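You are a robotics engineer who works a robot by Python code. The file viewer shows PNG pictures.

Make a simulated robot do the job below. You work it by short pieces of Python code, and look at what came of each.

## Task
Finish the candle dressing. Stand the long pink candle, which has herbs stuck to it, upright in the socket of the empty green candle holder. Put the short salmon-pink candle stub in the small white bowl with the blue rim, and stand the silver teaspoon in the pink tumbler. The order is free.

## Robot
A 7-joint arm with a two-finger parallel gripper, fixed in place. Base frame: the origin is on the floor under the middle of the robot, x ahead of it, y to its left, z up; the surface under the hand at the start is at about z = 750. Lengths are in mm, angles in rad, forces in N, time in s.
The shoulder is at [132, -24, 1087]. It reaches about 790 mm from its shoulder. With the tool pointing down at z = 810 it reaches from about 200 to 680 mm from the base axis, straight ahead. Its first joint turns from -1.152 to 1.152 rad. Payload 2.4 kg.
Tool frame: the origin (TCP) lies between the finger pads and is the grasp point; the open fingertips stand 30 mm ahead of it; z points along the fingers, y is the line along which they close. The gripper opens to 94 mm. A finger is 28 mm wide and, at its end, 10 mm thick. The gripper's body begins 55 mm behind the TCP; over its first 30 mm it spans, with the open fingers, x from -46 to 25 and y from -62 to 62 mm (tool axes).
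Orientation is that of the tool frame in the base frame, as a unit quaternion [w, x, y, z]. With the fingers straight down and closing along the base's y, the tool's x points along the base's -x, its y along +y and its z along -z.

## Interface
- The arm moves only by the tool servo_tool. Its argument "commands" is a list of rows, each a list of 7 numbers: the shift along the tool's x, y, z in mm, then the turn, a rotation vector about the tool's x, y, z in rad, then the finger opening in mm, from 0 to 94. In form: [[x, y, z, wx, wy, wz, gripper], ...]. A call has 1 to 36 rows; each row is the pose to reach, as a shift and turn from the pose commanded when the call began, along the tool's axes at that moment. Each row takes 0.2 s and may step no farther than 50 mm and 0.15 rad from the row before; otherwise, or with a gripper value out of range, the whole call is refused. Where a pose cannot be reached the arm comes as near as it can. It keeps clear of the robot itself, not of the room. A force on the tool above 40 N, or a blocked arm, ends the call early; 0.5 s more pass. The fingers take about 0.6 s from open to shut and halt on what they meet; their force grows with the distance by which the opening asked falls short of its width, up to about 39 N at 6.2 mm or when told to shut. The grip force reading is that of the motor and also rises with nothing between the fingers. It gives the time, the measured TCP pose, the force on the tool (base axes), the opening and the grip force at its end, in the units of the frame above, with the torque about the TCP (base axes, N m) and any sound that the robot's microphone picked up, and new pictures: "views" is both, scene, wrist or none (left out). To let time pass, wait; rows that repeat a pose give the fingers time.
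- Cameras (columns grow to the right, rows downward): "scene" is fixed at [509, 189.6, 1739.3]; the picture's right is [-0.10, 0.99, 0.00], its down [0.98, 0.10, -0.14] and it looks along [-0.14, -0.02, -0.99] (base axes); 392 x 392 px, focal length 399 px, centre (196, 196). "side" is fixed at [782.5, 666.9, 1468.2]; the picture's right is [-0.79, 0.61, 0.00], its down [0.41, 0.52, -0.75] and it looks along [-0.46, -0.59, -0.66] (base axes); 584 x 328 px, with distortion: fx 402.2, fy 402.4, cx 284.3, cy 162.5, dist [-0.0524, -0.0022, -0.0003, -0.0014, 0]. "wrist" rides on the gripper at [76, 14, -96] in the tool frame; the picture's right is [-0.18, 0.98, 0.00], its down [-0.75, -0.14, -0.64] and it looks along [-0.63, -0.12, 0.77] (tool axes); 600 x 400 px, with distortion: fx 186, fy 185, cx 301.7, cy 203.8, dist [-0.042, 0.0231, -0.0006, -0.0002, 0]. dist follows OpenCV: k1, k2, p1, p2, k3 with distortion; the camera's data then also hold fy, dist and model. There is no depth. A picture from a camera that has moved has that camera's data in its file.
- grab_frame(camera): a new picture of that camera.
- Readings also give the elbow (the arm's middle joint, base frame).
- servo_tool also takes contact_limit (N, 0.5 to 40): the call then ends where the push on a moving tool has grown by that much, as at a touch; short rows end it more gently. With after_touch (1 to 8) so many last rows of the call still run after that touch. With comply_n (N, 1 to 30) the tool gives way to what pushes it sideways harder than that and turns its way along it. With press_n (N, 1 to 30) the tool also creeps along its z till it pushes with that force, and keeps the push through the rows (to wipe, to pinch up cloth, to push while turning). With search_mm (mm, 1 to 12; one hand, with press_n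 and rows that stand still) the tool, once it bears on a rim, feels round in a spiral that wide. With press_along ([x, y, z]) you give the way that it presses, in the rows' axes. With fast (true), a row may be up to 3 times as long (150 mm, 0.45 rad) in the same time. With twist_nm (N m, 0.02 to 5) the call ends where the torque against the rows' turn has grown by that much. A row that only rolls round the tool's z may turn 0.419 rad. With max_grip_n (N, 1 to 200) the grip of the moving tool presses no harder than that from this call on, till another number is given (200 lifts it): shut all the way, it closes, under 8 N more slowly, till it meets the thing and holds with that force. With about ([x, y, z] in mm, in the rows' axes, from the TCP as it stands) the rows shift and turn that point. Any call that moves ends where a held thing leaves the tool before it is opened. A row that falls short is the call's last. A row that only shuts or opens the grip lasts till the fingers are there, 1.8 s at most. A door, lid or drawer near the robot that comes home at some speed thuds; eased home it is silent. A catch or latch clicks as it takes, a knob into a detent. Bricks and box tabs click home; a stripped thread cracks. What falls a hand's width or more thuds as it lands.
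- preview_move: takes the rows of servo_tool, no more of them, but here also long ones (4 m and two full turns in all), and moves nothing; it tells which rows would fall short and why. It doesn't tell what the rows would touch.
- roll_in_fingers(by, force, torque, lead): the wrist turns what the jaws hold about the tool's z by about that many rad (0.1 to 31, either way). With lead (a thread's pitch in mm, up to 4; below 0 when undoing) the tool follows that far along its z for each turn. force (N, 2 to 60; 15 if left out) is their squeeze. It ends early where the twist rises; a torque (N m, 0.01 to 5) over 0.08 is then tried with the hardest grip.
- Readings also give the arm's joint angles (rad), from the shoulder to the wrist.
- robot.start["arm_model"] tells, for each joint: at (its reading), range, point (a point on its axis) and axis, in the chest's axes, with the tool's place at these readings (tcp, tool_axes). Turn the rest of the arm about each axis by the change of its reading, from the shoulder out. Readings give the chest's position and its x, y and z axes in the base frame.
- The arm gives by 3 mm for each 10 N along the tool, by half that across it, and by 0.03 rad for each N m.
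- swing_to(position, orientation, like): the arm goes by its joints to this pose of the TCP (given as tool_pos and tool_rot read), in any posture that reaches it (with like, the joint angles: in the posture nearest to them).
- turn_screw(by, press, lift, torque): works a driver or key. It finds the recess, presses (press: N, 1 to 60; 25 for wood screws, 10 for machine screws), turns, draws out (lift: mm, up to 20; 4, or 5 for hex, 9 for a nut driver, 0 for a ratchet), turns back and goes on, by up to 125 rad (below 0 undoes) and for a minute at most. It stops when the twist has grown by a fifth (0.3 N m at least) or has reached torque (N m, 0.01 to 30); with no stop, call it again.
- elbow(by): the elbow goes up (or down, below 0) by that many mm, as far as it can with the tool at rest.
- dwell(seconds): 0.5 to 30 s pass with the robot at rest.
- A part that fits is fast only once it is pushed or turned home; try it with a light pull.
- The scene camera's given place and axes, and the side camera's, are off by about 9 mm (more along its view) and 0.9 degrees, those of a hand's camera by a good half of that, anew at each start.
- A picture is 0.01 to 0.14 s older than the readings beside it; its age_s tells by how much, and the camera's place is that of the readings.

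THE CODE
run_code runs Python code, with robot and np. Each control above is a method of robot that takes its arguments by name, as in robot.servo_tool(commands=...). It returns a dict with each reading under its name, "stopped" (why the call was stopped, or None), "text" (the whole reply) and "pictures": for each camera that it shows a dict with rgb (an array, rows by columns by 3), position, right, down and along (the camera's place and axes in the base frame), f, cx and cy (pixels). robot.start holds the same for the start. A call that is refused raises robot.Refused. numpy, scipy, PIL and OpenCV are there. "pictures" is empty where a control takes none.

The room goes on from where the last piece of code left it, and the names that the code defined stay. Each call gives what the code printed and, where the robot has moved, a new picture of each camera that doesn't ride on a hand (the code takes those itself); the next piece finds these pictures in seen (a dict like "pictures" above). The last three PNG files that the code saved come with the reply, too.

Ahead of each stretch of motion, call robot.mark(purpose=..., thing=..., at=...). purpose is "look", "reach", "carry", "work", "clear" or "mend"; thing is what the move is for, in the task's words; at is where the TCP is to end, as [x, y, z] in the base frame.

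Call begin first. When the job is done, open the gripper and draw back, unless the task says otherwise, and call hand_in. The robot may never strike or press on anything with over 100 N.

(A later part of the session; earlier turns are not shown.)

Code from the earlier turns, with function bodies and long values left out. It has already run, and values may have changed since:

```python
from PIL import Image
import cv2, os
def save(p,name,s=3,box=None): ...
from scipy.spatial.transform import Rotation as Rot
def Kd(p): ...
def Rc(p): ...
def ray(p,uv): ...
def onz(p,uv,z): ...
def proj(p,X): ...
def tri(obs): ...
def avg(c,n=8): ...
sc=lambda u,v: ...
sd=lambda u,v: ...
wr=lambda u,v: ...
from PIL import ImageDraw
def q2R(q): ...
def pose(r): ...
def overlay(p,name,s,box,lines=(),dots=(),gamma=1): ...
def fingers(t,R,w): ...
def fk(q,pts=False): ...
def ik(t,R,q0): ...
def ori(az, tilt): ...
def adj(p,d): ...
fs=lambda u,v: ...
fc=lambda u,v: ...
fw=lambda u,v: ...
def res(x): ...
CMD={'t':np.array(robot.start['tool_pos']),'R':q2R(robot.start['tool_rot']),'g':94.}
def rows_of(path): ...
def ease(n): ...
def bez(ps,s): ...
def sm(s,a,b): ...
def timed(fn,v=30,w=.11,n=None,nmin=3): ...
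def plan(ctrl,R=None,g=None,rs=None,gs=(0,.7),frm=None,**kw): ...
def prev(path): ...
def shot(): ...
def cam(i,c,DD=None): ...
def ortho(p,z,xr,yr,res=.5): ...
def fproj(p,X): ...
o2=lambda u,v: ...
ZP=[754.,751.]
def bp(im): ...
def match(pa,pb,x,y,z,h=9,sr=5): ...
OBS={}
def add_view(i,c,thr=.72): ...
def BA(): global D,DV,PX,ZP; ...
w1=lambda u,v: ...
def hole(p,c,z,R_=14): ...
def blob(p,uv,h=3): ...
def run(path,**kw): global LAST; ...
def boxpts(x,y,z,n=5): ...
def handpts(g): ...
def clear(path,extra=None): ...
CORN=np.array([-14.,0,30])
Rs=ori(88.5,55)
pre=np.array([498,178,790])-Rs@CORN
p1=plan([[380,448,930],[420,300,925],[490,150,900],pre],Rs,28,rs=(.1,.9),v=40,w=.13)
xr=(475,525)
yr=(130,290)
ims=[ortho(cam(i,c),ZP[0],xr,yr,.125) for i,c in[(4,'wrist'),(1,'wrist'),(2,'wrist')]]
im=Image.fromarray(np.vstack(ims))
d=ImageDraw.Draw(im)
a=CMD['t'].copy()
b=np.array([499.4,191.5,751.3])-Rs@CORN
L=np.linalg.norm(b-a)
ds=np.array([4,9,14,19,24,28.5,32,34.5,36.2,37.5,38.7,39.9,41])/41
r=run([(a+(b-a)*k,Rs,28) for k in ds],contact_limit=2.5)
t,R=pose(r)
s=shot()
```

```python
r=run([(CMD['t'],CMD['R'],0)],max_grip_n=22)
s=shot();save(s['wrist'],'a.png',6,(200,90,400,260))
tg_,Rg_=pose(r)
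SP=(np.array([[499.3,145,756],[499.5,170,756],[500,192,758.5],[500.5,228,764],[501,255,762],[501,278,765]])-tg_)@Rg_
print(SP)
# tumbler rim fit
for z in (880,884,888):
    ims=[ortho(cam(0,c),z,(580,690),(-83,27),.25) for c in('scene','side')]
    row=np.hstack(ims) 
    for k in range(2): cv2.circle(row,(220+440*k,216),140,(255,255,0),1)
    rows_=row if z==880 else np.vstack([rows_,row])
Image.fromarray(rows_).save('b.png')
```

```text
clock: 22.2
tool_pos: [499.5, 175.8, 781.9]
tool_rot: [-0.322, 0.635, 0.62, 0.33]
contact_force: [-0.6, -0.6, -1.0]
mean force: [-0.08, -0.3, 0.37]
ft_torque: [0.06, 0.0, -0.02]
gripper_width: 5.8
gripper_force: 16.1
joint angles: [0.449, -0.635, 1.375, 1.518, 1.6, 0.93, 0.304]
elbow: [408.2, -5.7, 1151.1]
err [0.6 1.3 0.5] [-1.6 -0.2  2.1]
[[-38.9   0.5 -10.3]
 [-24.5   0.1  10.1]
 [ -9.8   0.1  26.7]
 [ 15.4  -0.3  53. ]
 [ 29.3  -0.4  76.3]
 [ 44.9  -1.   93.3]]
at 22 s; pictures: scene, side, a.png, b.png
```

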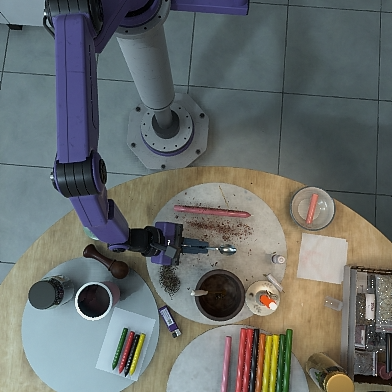

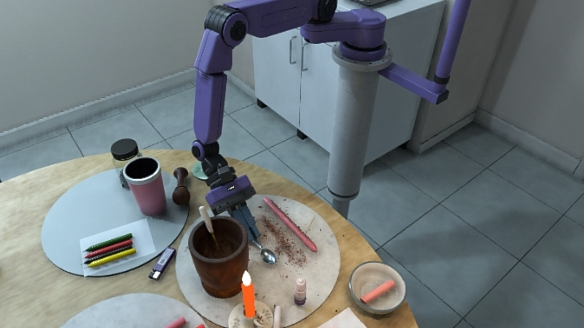

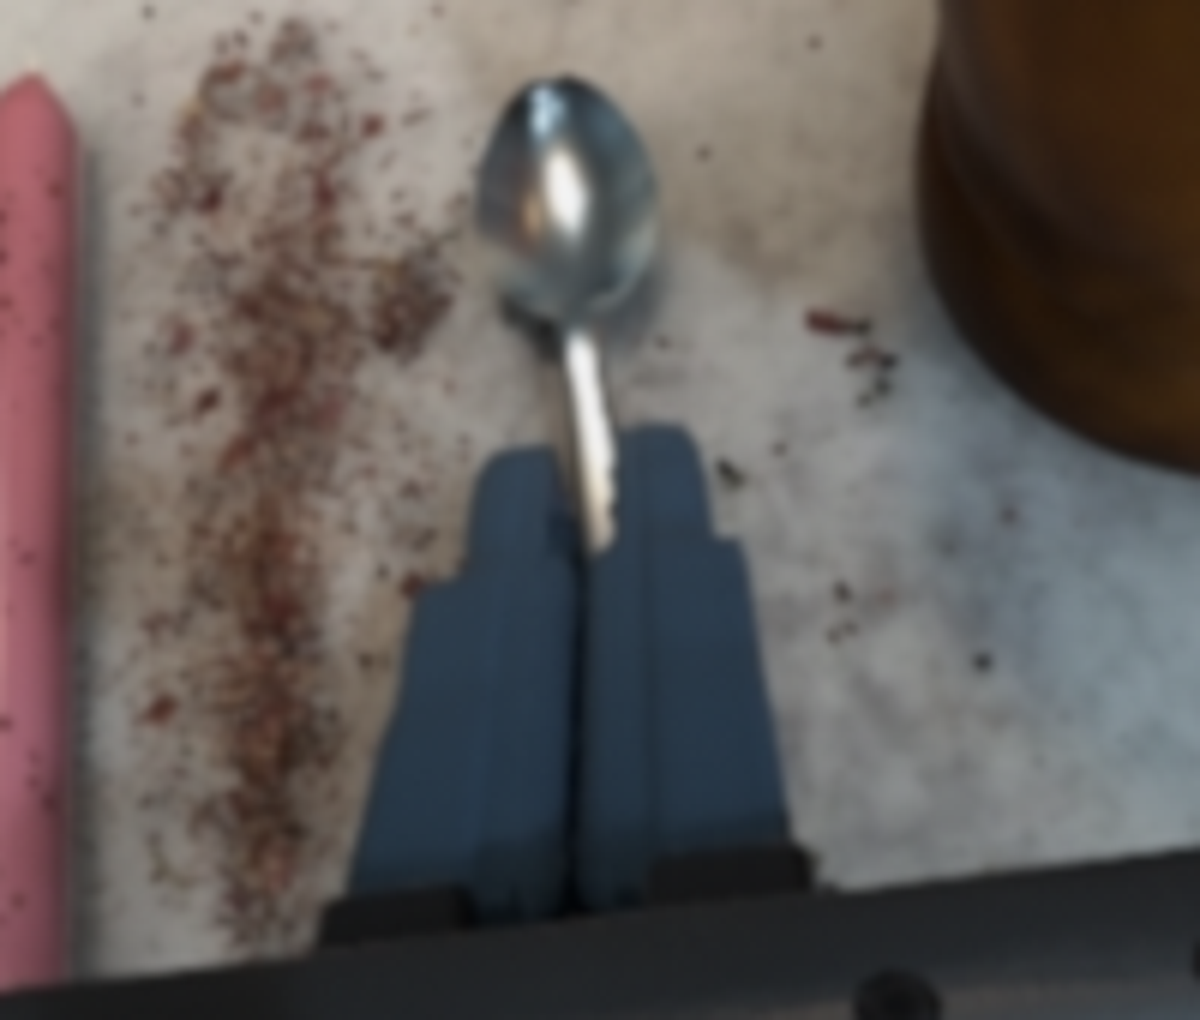

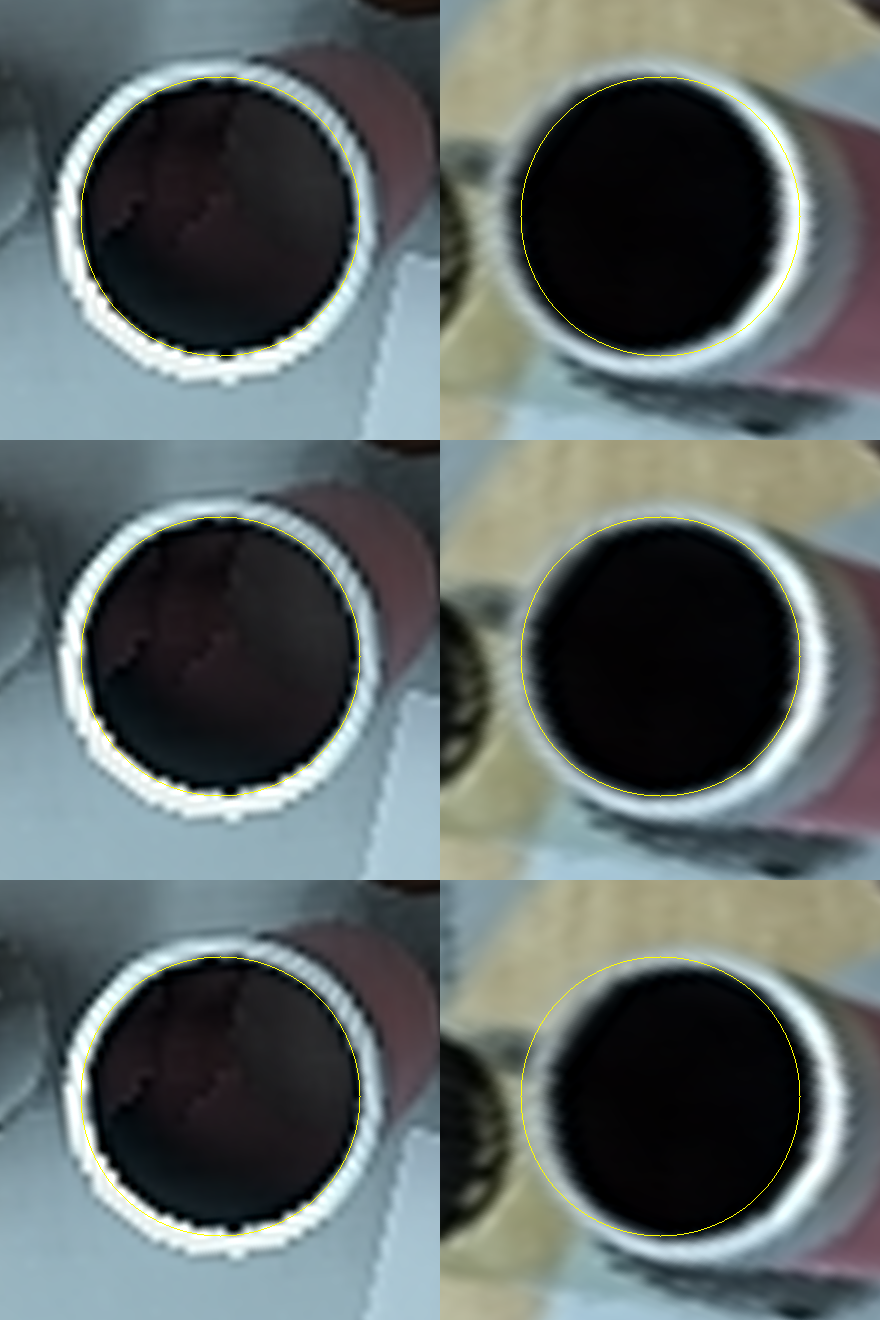

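```python
print(robot.grab_frame(camera='wrist')['text'])
robot.mark(purpose='carry',thing='silver teaspoon',at=[625,-28,880])
r=run(plan([CMD['t']+[0,0,25],CMD['t']+[-3,-6,50]],n=5))
s=shot();save(s['wrist'],'a.png',6,(200,90,400,260))
W=SP@s['R'].T+s['t']
overlay(cam(-1,'side'),'b.png',9,(190,150,310,270),dots=W)
```

```text
taken
clock: 23.9
tool_pos: [495.5, 168.8, 832.8]
tool_rot: [-0.322, 0.634, 0.621, 0.33]
contact_force: [0.4, 0.2, -0.9]
ft_torque: [-0.02, 0.02, -0.01]
gripper_width: 5.7
gripper_force: 23.9
joint angles: [0.471, -0.651, 1.21, 1.662, 1.578, 0.93, 0.33]
elbow: [396.9, -6.8, 1198.1]
err [-0.4  0.3  1.4] [-1.7 -1.5  4.6]
at 24 s; pictures: scene, side, a.png, b.png
```

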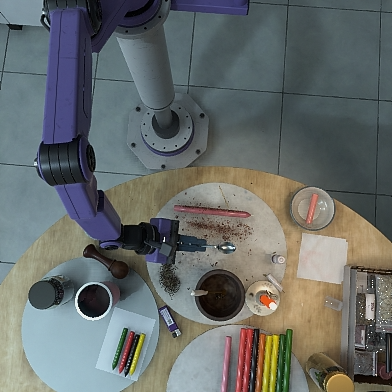

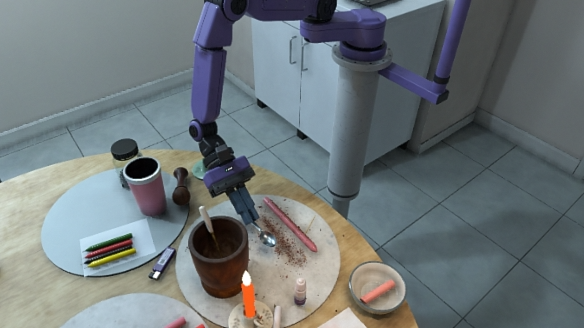

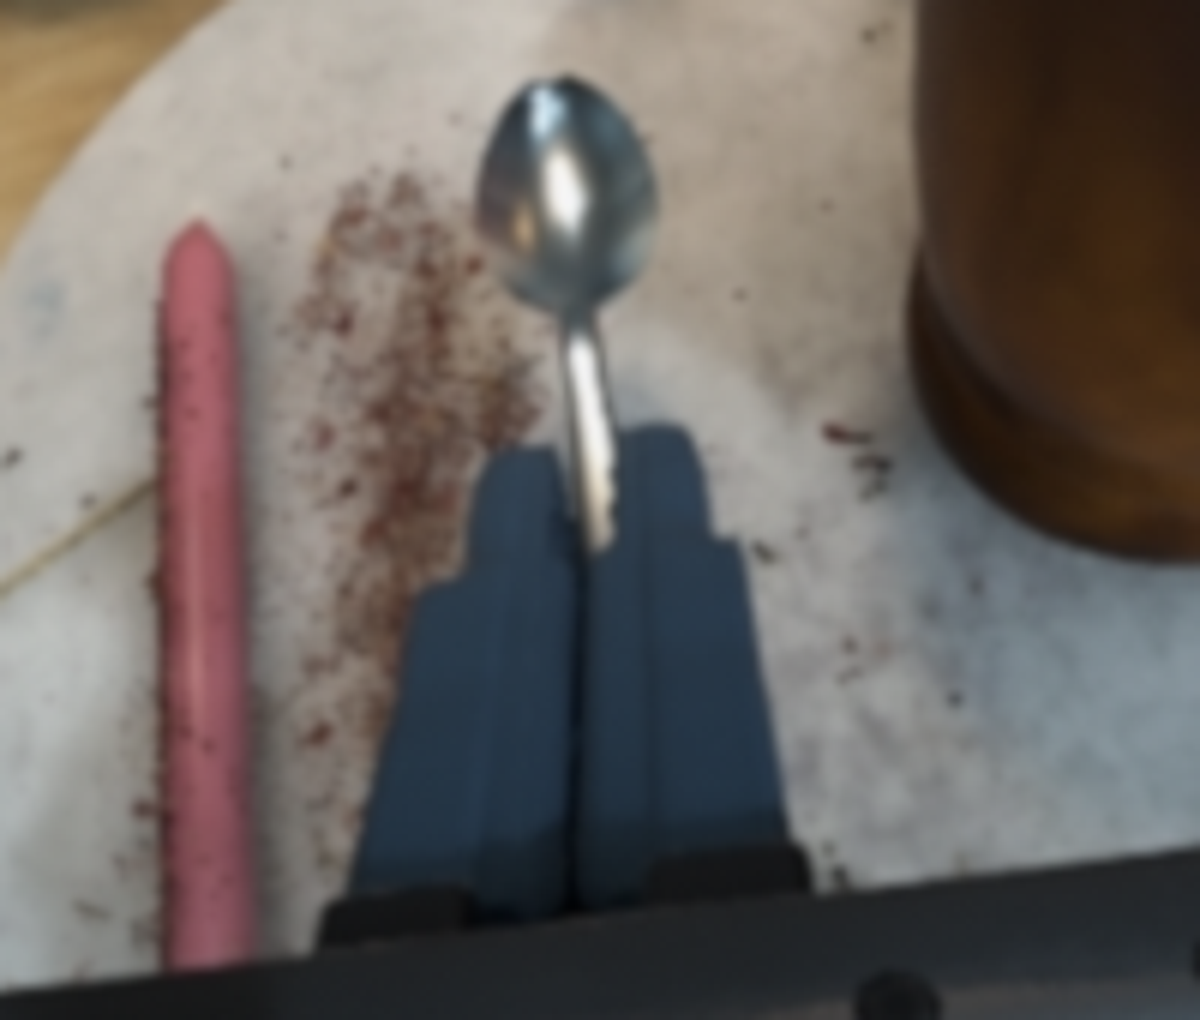

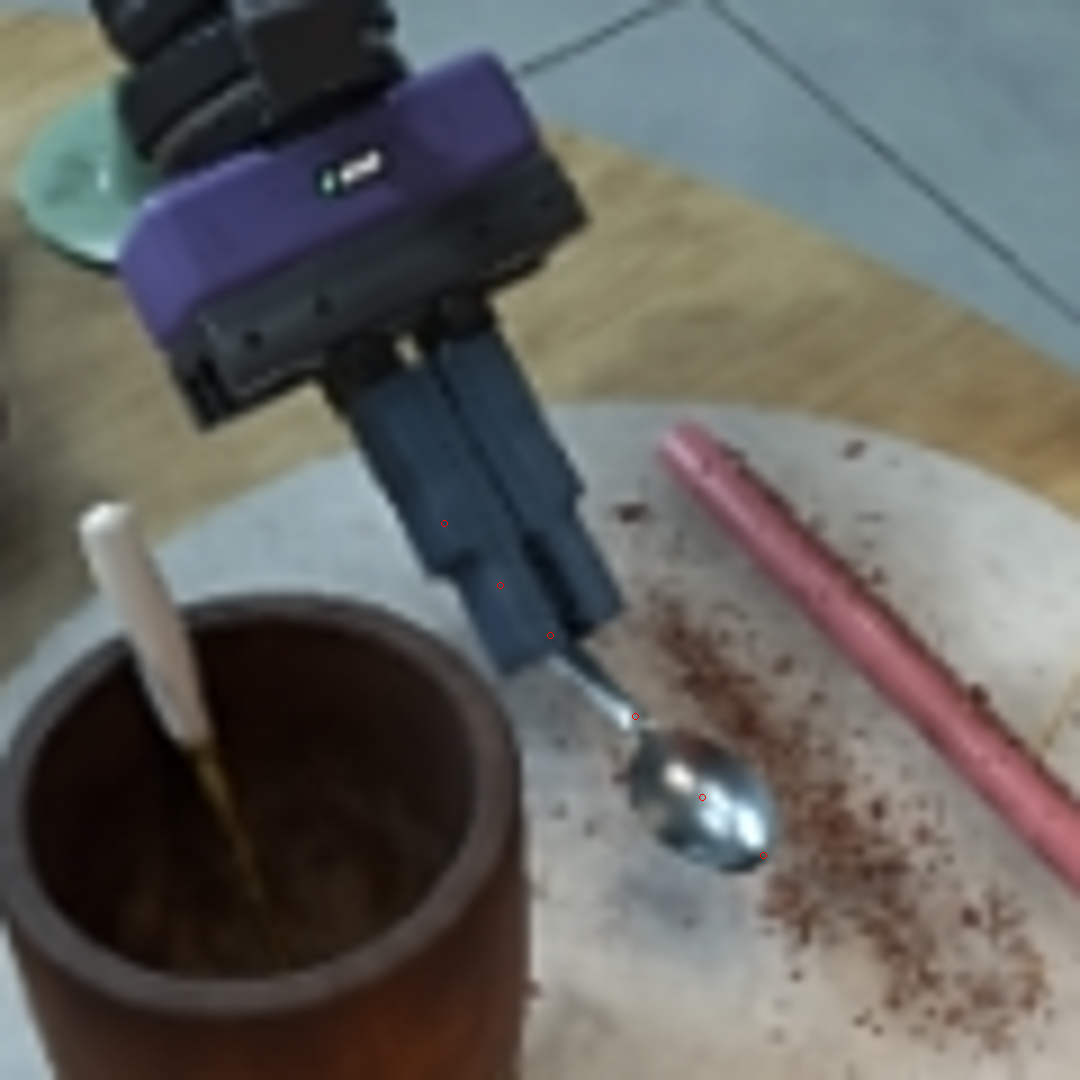

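```python
TC=np.array([634,-28.5]);TZ=882.5
def fpts(g): return np.vstack([boxpts((-14,14),(-g/2-10,g/2+10),(8,30),8),np.array([[x,y,z] for x in(-15,15) for y in(-g/2-15,g/2+15) for z in np.arange(-55,8.1,1)])])
spts=np.vstack([SP+[0,w,0] for w in(-4,4)]+[SP[4]+[[2,14,0],[2,-14,0],[-5,0,4]]]+[SP[0]+(SP[1]-SP[0])*k+[0,5,0] for k in np.linspace(0,1,20)])
def tclear(t,R,g=14):
    o=[]
    for Q in(fpts(g),spts):
        W=Q@R.T+t;rad=np.hypot(*(W[:,:2]-TC).T)
        rw=np.interp(W[:,2],[760,TZ],[26,34.5])
        d=np.where(W[:,2]<=TZ,rw-rad,np.hypot(np.maximum(rw-rad,0),W[:,2]-TZ));o.append(d.min())
    return o
for zt in(762,768,774,780,790,800,820,850):
    best=None
    for tau in np.arange(5,40,1):
        R=ori(180,-tau)
        for u in np.arange(-26,10,.5):
            t=np.r_[TC+[u,0],zt]-R@SP[-1];c=tclear(t,R);m=min(c[0],c[1]+1)
            if best is None or m>best[0]:best=(round(m,1),tau,u,t,np.round(c,1))
    print(zt,best)
Rt=ori(180,-20)
tp=np.r_[TC+[-8,0],897]-Rt@SP[-1];print(tp)
p2=plan([[490,160,960],[560,40,1040],[tp[0],tp[1],1045],tp],Rt,rs=(.03,.9),v=36,w=.125)
prev(p2);clear(p2,spts)
```

```text
762 (np.float64(2.5), np.int64(18), np.float64(-14.5), array([633.4, -27.5, 864.7]), array([2.5, 1.8]))
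768 (np.float64(3.9), np.int64(16), np.float64(-18.5), array([633. , -27.5, 870.1]), array([3.9, 3. ]))
774 (np.float64(5.1), np.int64(14), np.float64(-22.0), array([633. , -27.5, 875.4]), array([5.1, 4.1]))
780 (np.float64(5.9), np.int64(14), np.float64(-22.0), array([633. , -27.5, 881.4]), array([5.9, 5. ]))
790 (np.float64(6.9), np.int64(15), np.float64(-21.0), array([632.2, -27.5, 891.8]), array([6.9, 6.7]))
800 (np.float64(9.6), np.int64(19), np.float64(-18.5), array([627.6, -27.5, 902.9]), array([9.6, 9.8]))
820 (np.float64(18.1), np.int64(22), np.float64(-6.5), array([634.2, -27.5, 923.4]), array([18.2, 17.1]))
850 (np.float64(20.2), np.int64(39), np.float64(0.5), array([610.7, -27.5, 950.8]), array([37.8, 19.2]))
[ 636.3  -27.5 1000.1]
23 every row is in reach
{'mortar': (29, 'held', 3), 'mspoon': (44, 'body', 0), 'flame': (118, 'held', 0), 'bottle': (90, 'held', 0), 'tumbler': (12, 'held', 22), 'jar': (82, 'held', 22), 'holder': (115, 'wrist', 0), 'pestle': (73, 'body', 0), 'pestle2': (127, 'wrist', 0), 'bowl': (158, 'held', 0), 'table': (55, 'fing', 0)}
at 24 s; pictures: scene, side
```

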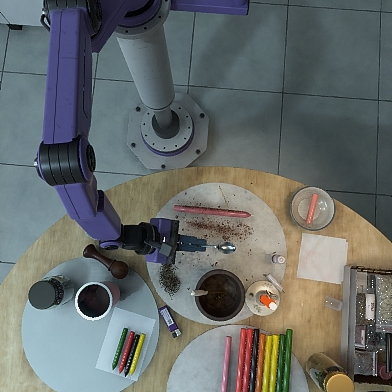

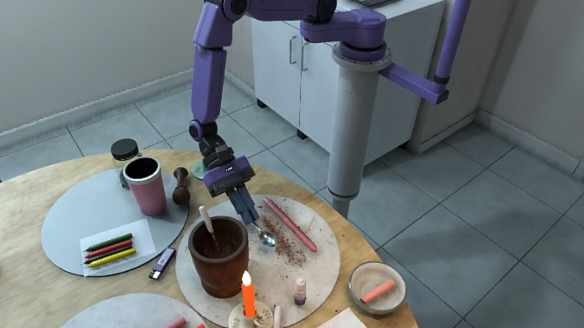

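```python
Rt=ori(180,-17)
tp=np.r_[TC+[-16,0],895]-Rt@SP[-1];print(tp)
p2=plan([[490,160,960],[560,40,1040],[tp[0],tp[1],1045],tp],Rt,rs=(.03,.9),v=36,w=.125)
clear(p2,spts)
r=run(p2)
s=shot()
circ=lambda c,z,r_:np.array([[c[0]+r_*np.cos(a),c[1]+r_*np.sin(a),z] for a in np.linspace(0,2*np.pi,60)])
W=SP@s['R'].T+s['t']
overlay(cam(-1,'wrist'),'a.png',6,(200,40,400,240),lines=[circ(TC,TZ,34.5),circ(TC,762,26)],dots=W,gamma=.6)
overlay(cam(-1,'side'),'b.png',6,(70,30,230,225),lines=[circ(TC,TZ,34.5)]+fingers(s['t'],s['R'],6),dots=W)
```

```text
[633.7 -27.5 997.4]
{'mortar': (30, 'held', 3), 'mspoon': (44, 'body', 0), 'flame': (118, 'held', 0), 'bottle': (90, 'held', 0), 'tumbler': (10, 'held', 22), 'jar': (82, 'held', 22), 'holder': (115, 'wrist', 0), 'pestle': (73, 'body', 0), 'pestle2': (127, 'wrist', 0), 'bowl': (158, 'held', 0), 'table': (55, 'fing', 0)}
clock: 28.8
tool_pos: [634.9, -29.7, 998.5]
tool_rot: [0.148, 0.001, 0.989, -0.001]
contact_force: [-0.3, -0.2, -0.1]
ft_torque: [-0.04, 0.0, 0.02]
gripper_width: 5.7
gripper_force: 24.4
joint angles: [0.492, -0.569, 0.763, 1.382, -0.038, 0.703, 0.106]
elbow: [338.5, -45.6, 1313.5]
err [ 1.2 -2.2  1.1] [-1.7 -0.4 -2.3]
at 29 s; pictures: scene, side, a.png, b.png
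```

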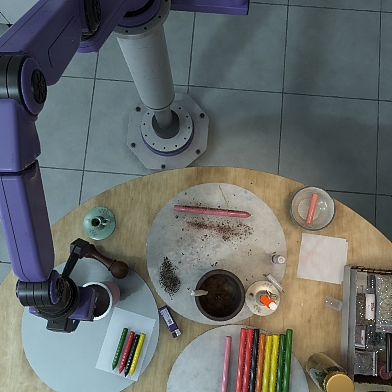

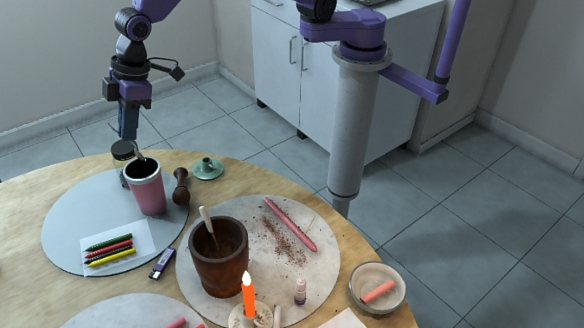

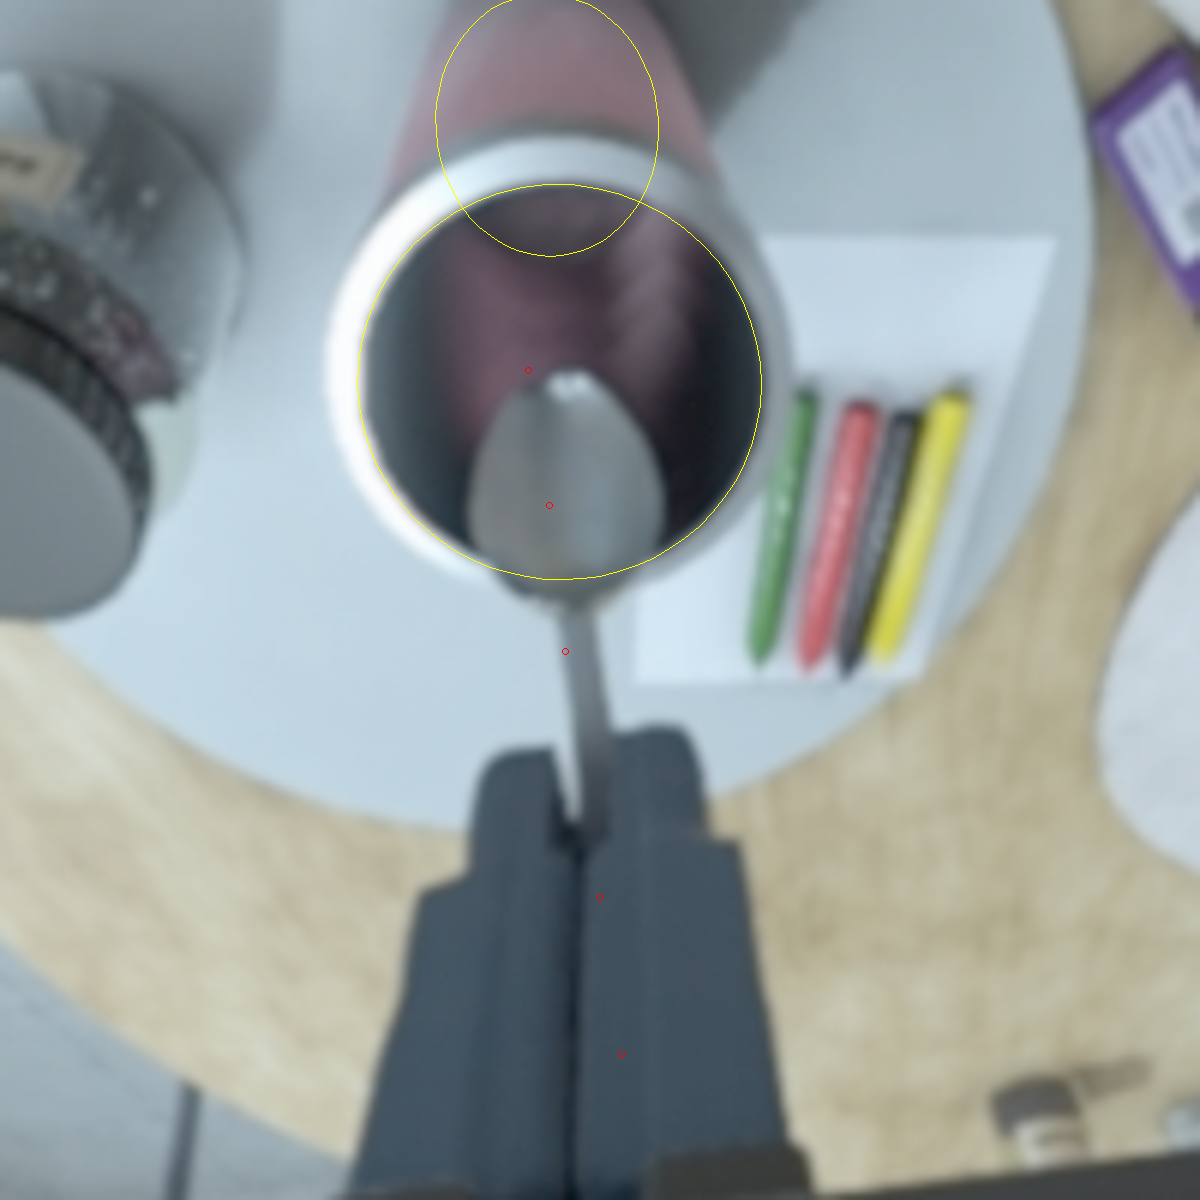

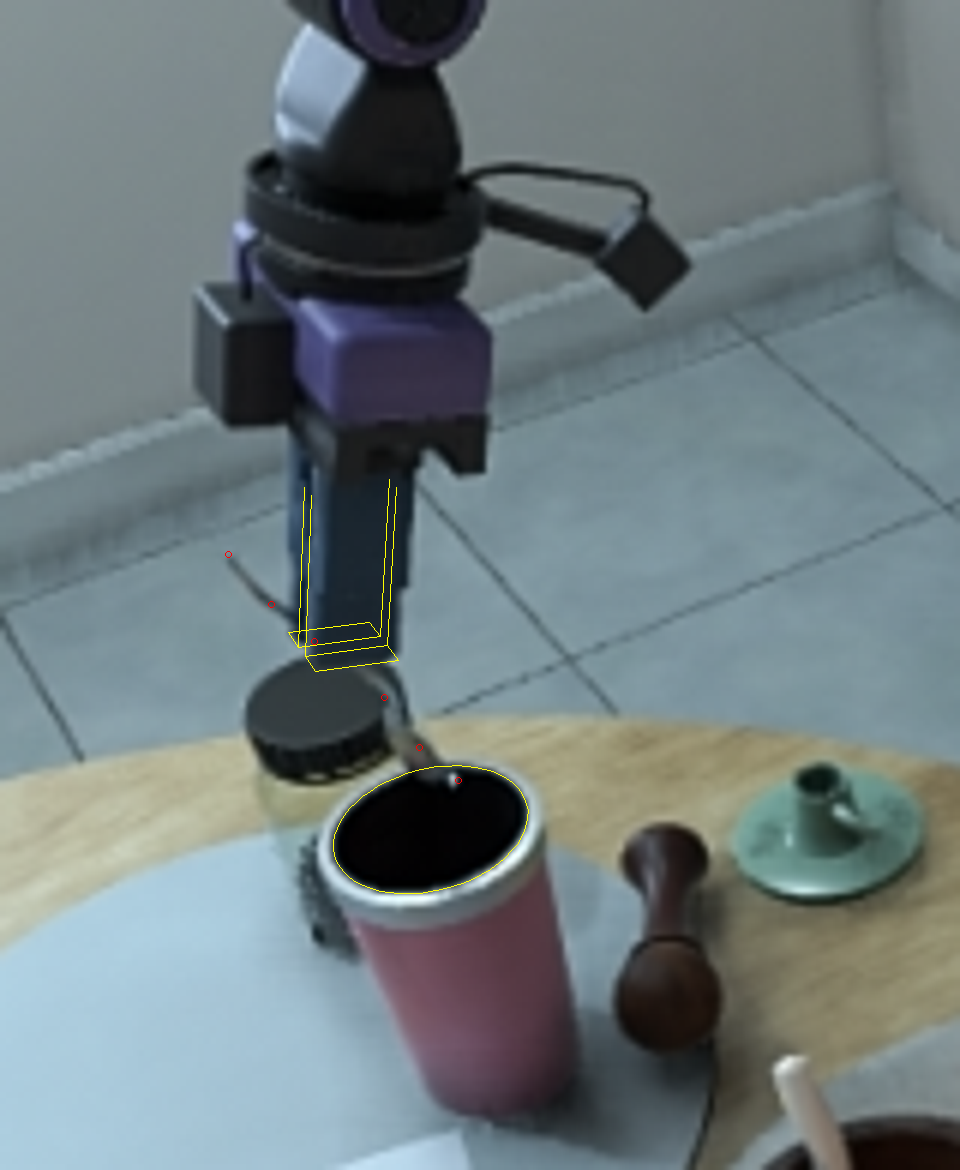

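```python
r=run(plan([[631.8,-27.2,892]],n=8))
t,R=pose(r);off=t-CMD['t']
assert not r['stopped']
s=shot()
a=CMD['t'].copy();b=np.array([633.2,-28.8,864])-off
r=run([(a+(b-a)*k/9,Rt,0) for k in range(1,10)],contact_limit=2)
s=shot()
W=SP@s['R'].T+s['t'];print(W)
overlay(cam(-1,'wrist'),'a.png',5,(180,70,420,290),gamma=.5)
overlay(cam(-1,'side'),'b.png',7,(90,90,220,225),dots=W)
```

```text
clock: 30.7
tool_pos: [634.0, -26.0, 892.7]
tool_rot: [0.148, 0.002, 0.989, -0.001]
contact_force: [-0.1, 0.2, 0.3]
ft_torque: [0.03, 0.01, 0.0]
gripper_width: 5.7
gripper_force: 24.1
joint angles: [0.536, -0.625, 0.984, 1.395, -0.063, 0.469, 0.145]
elbow: [370.5, -45.9, 1257.2]
err [2.2 1.2 0.7] [-1.4 -0.4 -4.3]
clock: 33.0
tool_pos: [632.7, -30.1, 864.5]
tool_rot: [0.147, -0.002, 0.989, 0.0]
contact_force: [-0.6, -0.2, -0.1]
ft_torque: [0.03, -0.05, 0.01]
gripper_width: 5.7
gripper_force: 24.0
joint angles: [0.534, -0.616, 1.052, 1.381, -0.059, 0.415, 0.127]
elbow: [380.1, -43.0, 1245.7]
err [ 1.7 -0.1  1.2] [-0.6  1.6  4. ]
[[666.9 -29.4 885.7]
 [659.1 -29.9 861.9]
 [649.9 -29.9 841.8]
 [633.4 -30.4 809.3]
 [626.9 -30.6 783. ]
 [616.9 -31.2 762.1]]
at 33 s; pictures: scene, side, a.png, b.png
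```

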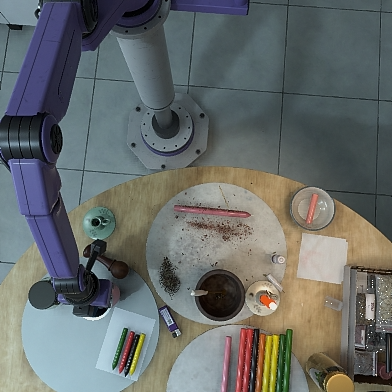

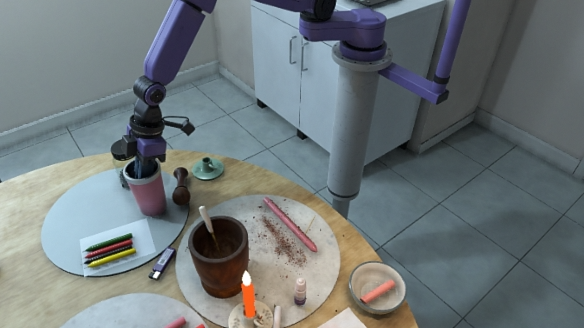

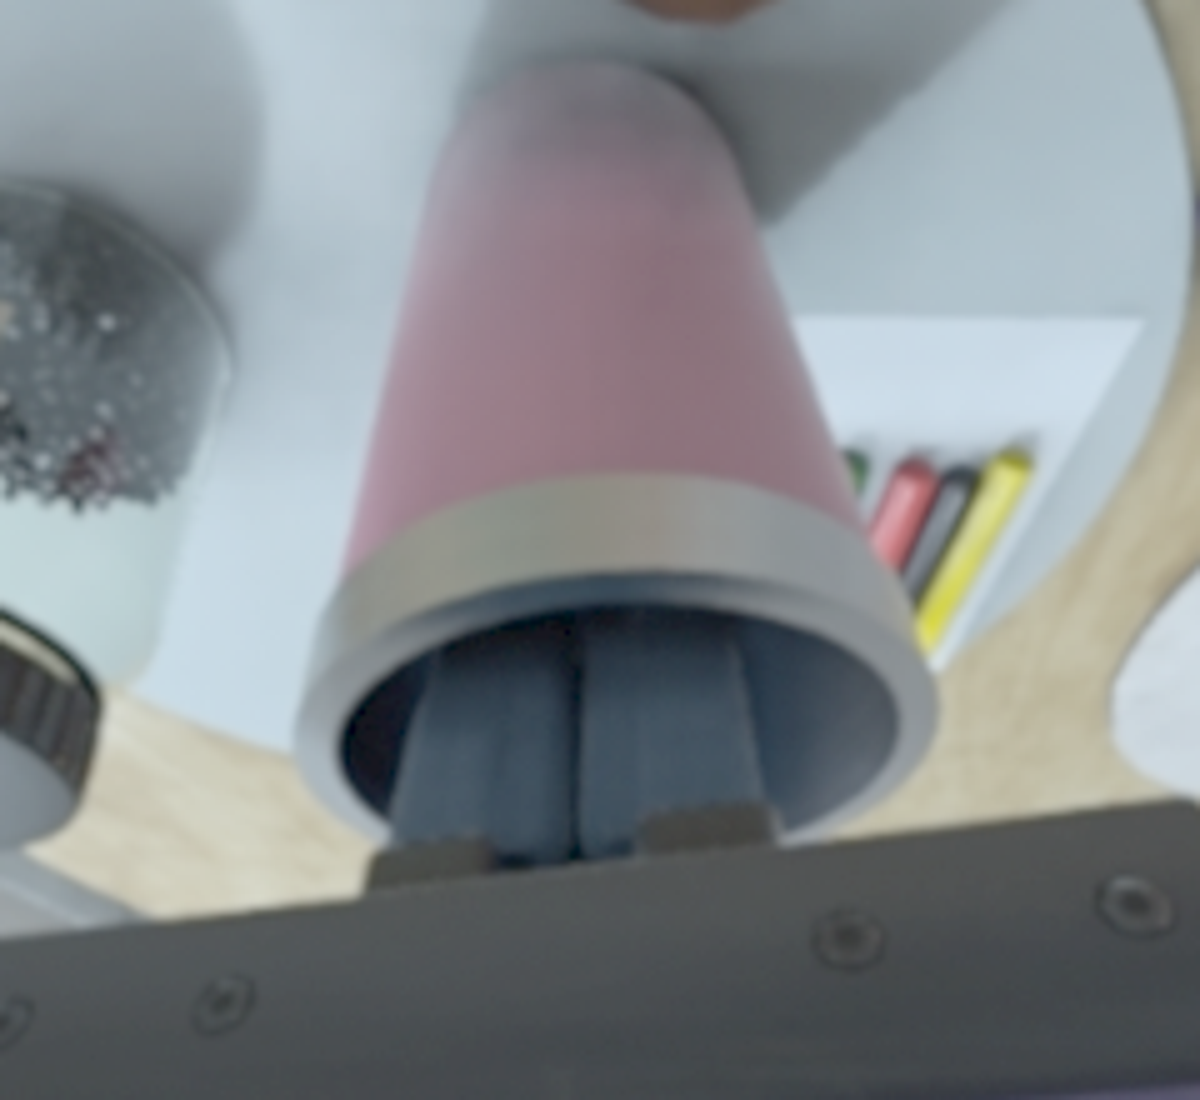

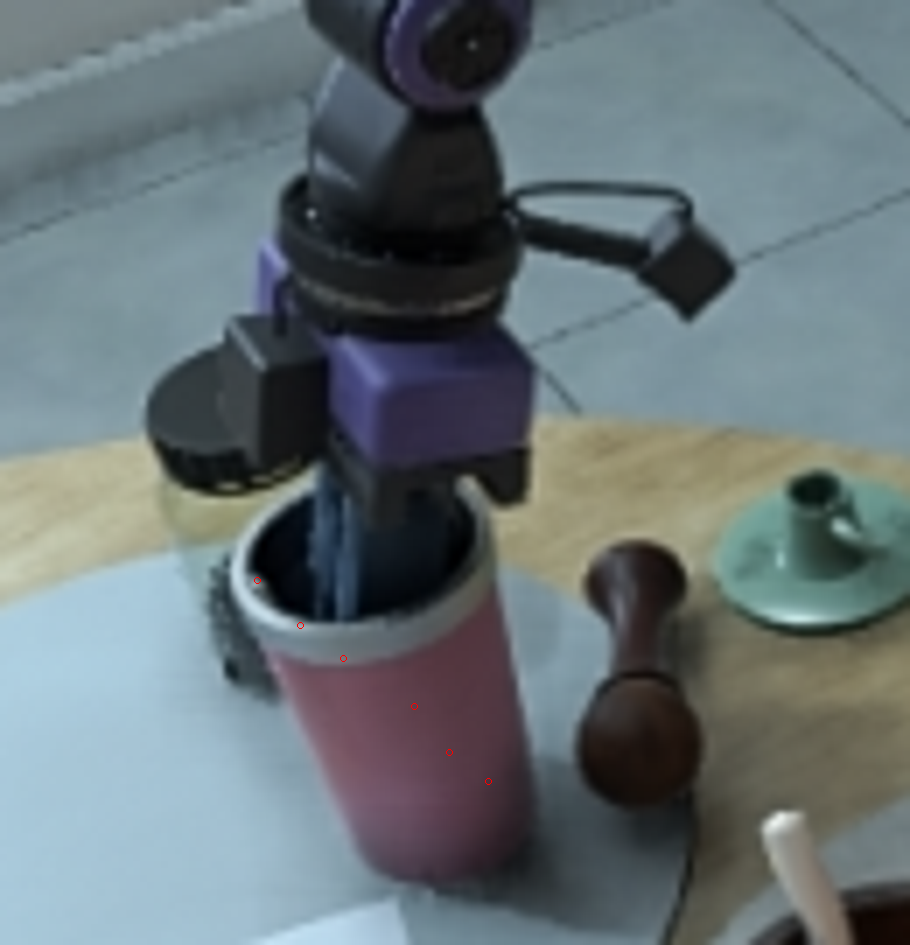

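```python
add_view(5,'wrist');add_view(7,'wrist');BA()
xr=(392,432);yr=(105,315)
ims=[ortho(cam(i,c),762,xr,yr,1/7) for i,c in[(0,'wrist'),(1,'wrist'),(4,'wrist'),(5,'wrist'),(0,'scene')]]
im=Image.fromarray(np.vstack(ims));d=ImageDraw.Draw(im);H=ims[0].shape[0]
for k in range(5):
    for y in range(110,315,10):
        for x in (402,412,422):
            u=(y-105)*7;v=(x-392)*7+k*H;d.ellipse((u-1,v-1,u+1,v+1),fill=(255,255,0))
        d.text((u,k*H+5),str(y))
im.save('a.png')
Rk=ori(270,45)
pre=np.array([411.5,196,800])-Rk@CORN;print(pre)
def two(ctrl0,ctrl,R,g,rs,gs,frm,f=.12,**kw):
    # a straight start, then a curve
    t0_,R0_,g0=frm;rv=Rot.from_matrix(R0_.T@R).as_rotvec();m=np.array(ctrl0,float)
    def fn(s):
        if s<f:return (t0_+(m-t0_)*s/f,R0_,g0)
        u=(s-f)/(1-f);return (bez([m]+ctrl,u),R0_@Rot.from_rotvec(rv*sm(u,*rs)).as_matrix(),g if u>gs else g0)
    return timed(fn,**kw)
mk=lambda:two([630,-29.5,925],[[630,-29.5,1000],[440,60,960],[411.5,215,905],pre],Rk,36,(.03,.9),.2,(CMD['t'],CMD['R'],15),v=34,w=.13)
p3=mk();prev(p3);clear(p3[4:])
print([round(tclear(t,R,g)[0],1) for t,R,g in p3[:6]])
```

```text
5 wrist [(3, 0.87, -1.2, -1.3), (5, 0.91, -0.3, -1.0), (9, 0.97, 1.0, -2.1), (10, 0.92, 0.4, -0.5), (13, 0.8, 0.5, -2.0), (15, 0.82, -0.6, -1.4)]
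7 wrist [(3, 0.91, -0.9, -1.9), (5, 0.9, -0.0, -1.4), (9, 0.97, 1.1, -2.7), (10, 0.89, 0.6, -1.4), (13, 0.85, 0.3, -2.5)]
{'scene': array([ -1.3,  -3.8, -10.7, -12.7,  -6.5,  19.4]), 'side': array([ 2.3, -0.6, -2.4, -5.3, -1.9, -7.5]), 'wrist': array([ 2.5,  0.3, -2.1,  2.4, -5.7,  4.9])} [753.9 749.8] sd [0.5 0.4 0.8 1.7 1.2 1.4 0.6 0.7] rms 0.5813658551289007 2.803942660059514
[[ 0.2  0.2 -0.  -0.4  1.2 -0.1]
 [ 0.2 -0.2  0.1  0.4 -1.8  1.7]
 [-0.1  0.  -0.1  0.   0.3 -0.7]
 [-0.2 -0.1 -0.1  0.3 -0.8  0.2]
 [-0.1  0.7  0.3 -2.8  0.1 -0.9]
 [ 0.2 -0.1 -0.1  0.2  0.3  0. ]
 [ 0.   0.   0.   0.   0.   0. ]
 [ 0.  -0.3 -0.1  0.9 -0.1  0.4]
 [-0.  -0.  -0.  -0.  -0.   0. ]
 [-0.   0.   0.  -0.   0.   0. ]
 [-0.   0.   0.  -0.  -0.  -0. ]]
{'socket': array([463.3, -70. , 785.6]), 'tumbler': array([633.9, -28.2, 882.6]), 'bowl': array([384.9, 451.6, 783.3]), 'bottle top': array([513. , 373.3, 831.9]), 'mortar': array([598.6, 238.1, 881.2]), 'jar': array([ 633.2, -146.6,  865.4]), 'napkin': array([443.3, 438.4, 752.1]), 't2': array([396.4,   5.6, 752.6]), 't3': array([405.9,  63.8, 750.6]), 't4': array([417.2,  59.6, 750.7]), 't5': array([429.2,  59.2, 751.9])}
[411.5 207.3 831.1]
24 every row is in reach
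{'mortar': (54, 'body', 15), 'mspoon': (60, 'body', 12), 'flame': (123, 'body', 16), 'bottle': (69, 'body', 19), 'tumbler': (39, 'fing', 0), 'jar': (93, 'fing', 0), 'holder': (165, 'fing', 6), 'pestle': (127, 'fing', 0), 'pestle2': (147, 'fing', 0), 'bowl': (117, 'body', 19), 'table': (46, 'fing', 19)}
[np.float64(1.3), np.float64(4.6), np.float64(10.9), np.float64(31.0), np.float64(41.1), np.float64(44.4)]
at 33 s; pictures: scene, side, a.png
```

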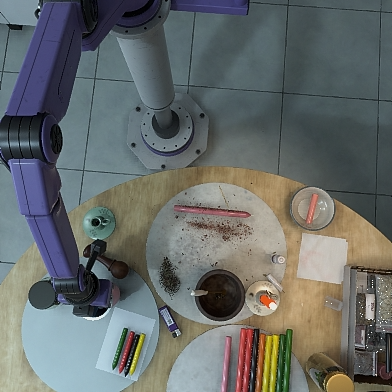

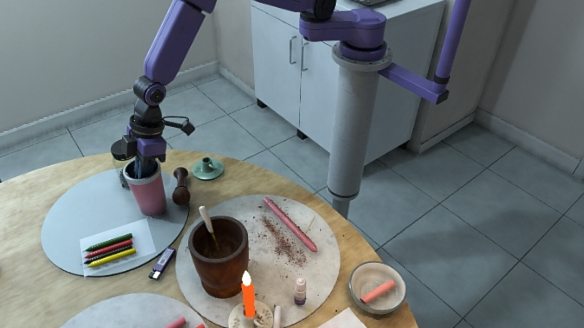

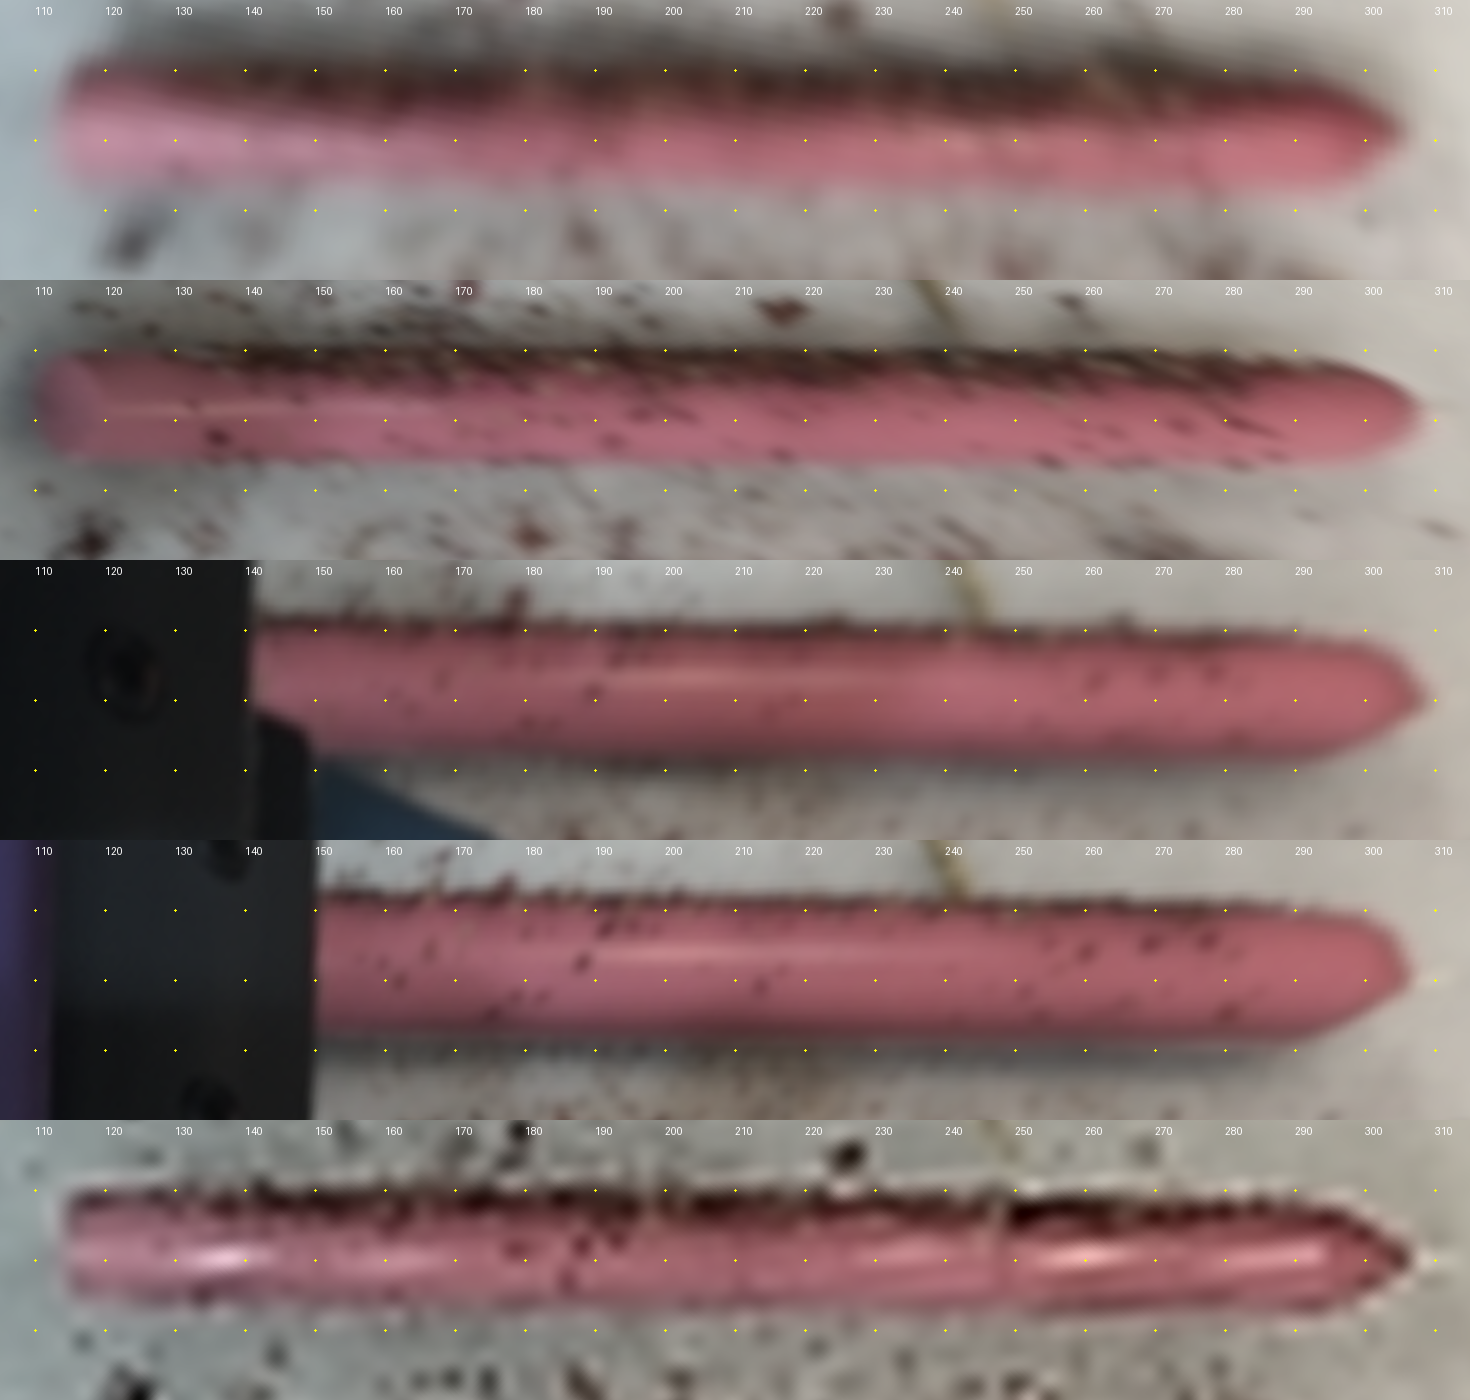

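```python
robot.mark(purpose='clear',thing='silver teaspoon',at=[633,-30,865])
r=run([(CMD['t'],CMD['R'],14)])
assert r['gripper_width']>12.5 and np.linalg.norm(r['contact_force'])<3
Rk=ori(269.7,45)
pre=np.array([410.3,194,795])-Rk@CORN
robot.mark(purpose='reach',thing='long pink candle',at=[410,197,786])
p3=two([632,-29.5,925],[[632,-29.5,1000],[440,60,960],[410.5,215,905],pre],Rk,34,(.03,.9),.2,(CMD['t'],CMD['R'],14),v=34,w=.13)
r=run(p3)
s=shot()
save(s['wrist'],'a.png',2.5)
overlay(s['scene'],'b.png',14,(65,270,135,330),gamma=.55)
```

```text
clock: 34.2
tool_pos: [632.6, -29.9, 864.6]
tool_rot: [0.147, -0.002, 0.989, 0.0]
contact_force: [0.4, 0.0, -0.4]
mean force: [0.21, -0.11, -0.07]
ft_torque: [0.0, -0.01, -0.01]
gripper_width: 13.9
gripper_force: 0.2
joint angles: [0.534, -0.616, 1.052, 1.381, -0.059, 0.415, 0.129]
elbow: [380.1, -43.0, 1245.7]
err [1.6 0.1 1.3] [-0.6  1.6  4. ]
clock: 39.4
tool_pos: [410.2, 204.7, 828.8]
tool_rot: [-0.27, -0.653, 0.653, -0.27]
contact_force: [-0.1, 0.4, -0.4]
ft_torque: [0.0, 0.01, 0.0]
gripper_width: 33.9
gripper_force: 0.1
joint angles: [-0.031, -0.859, 1.241, 1.386, -0.492, 1.218, -0.335]
elbow: [313.1, 225.1, 1189.5]
err [-0.2 -0.6  2.7] [ 1.3 -0.   5.2]
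at 39 s; pictures: scene, side, a.png, b.png
```

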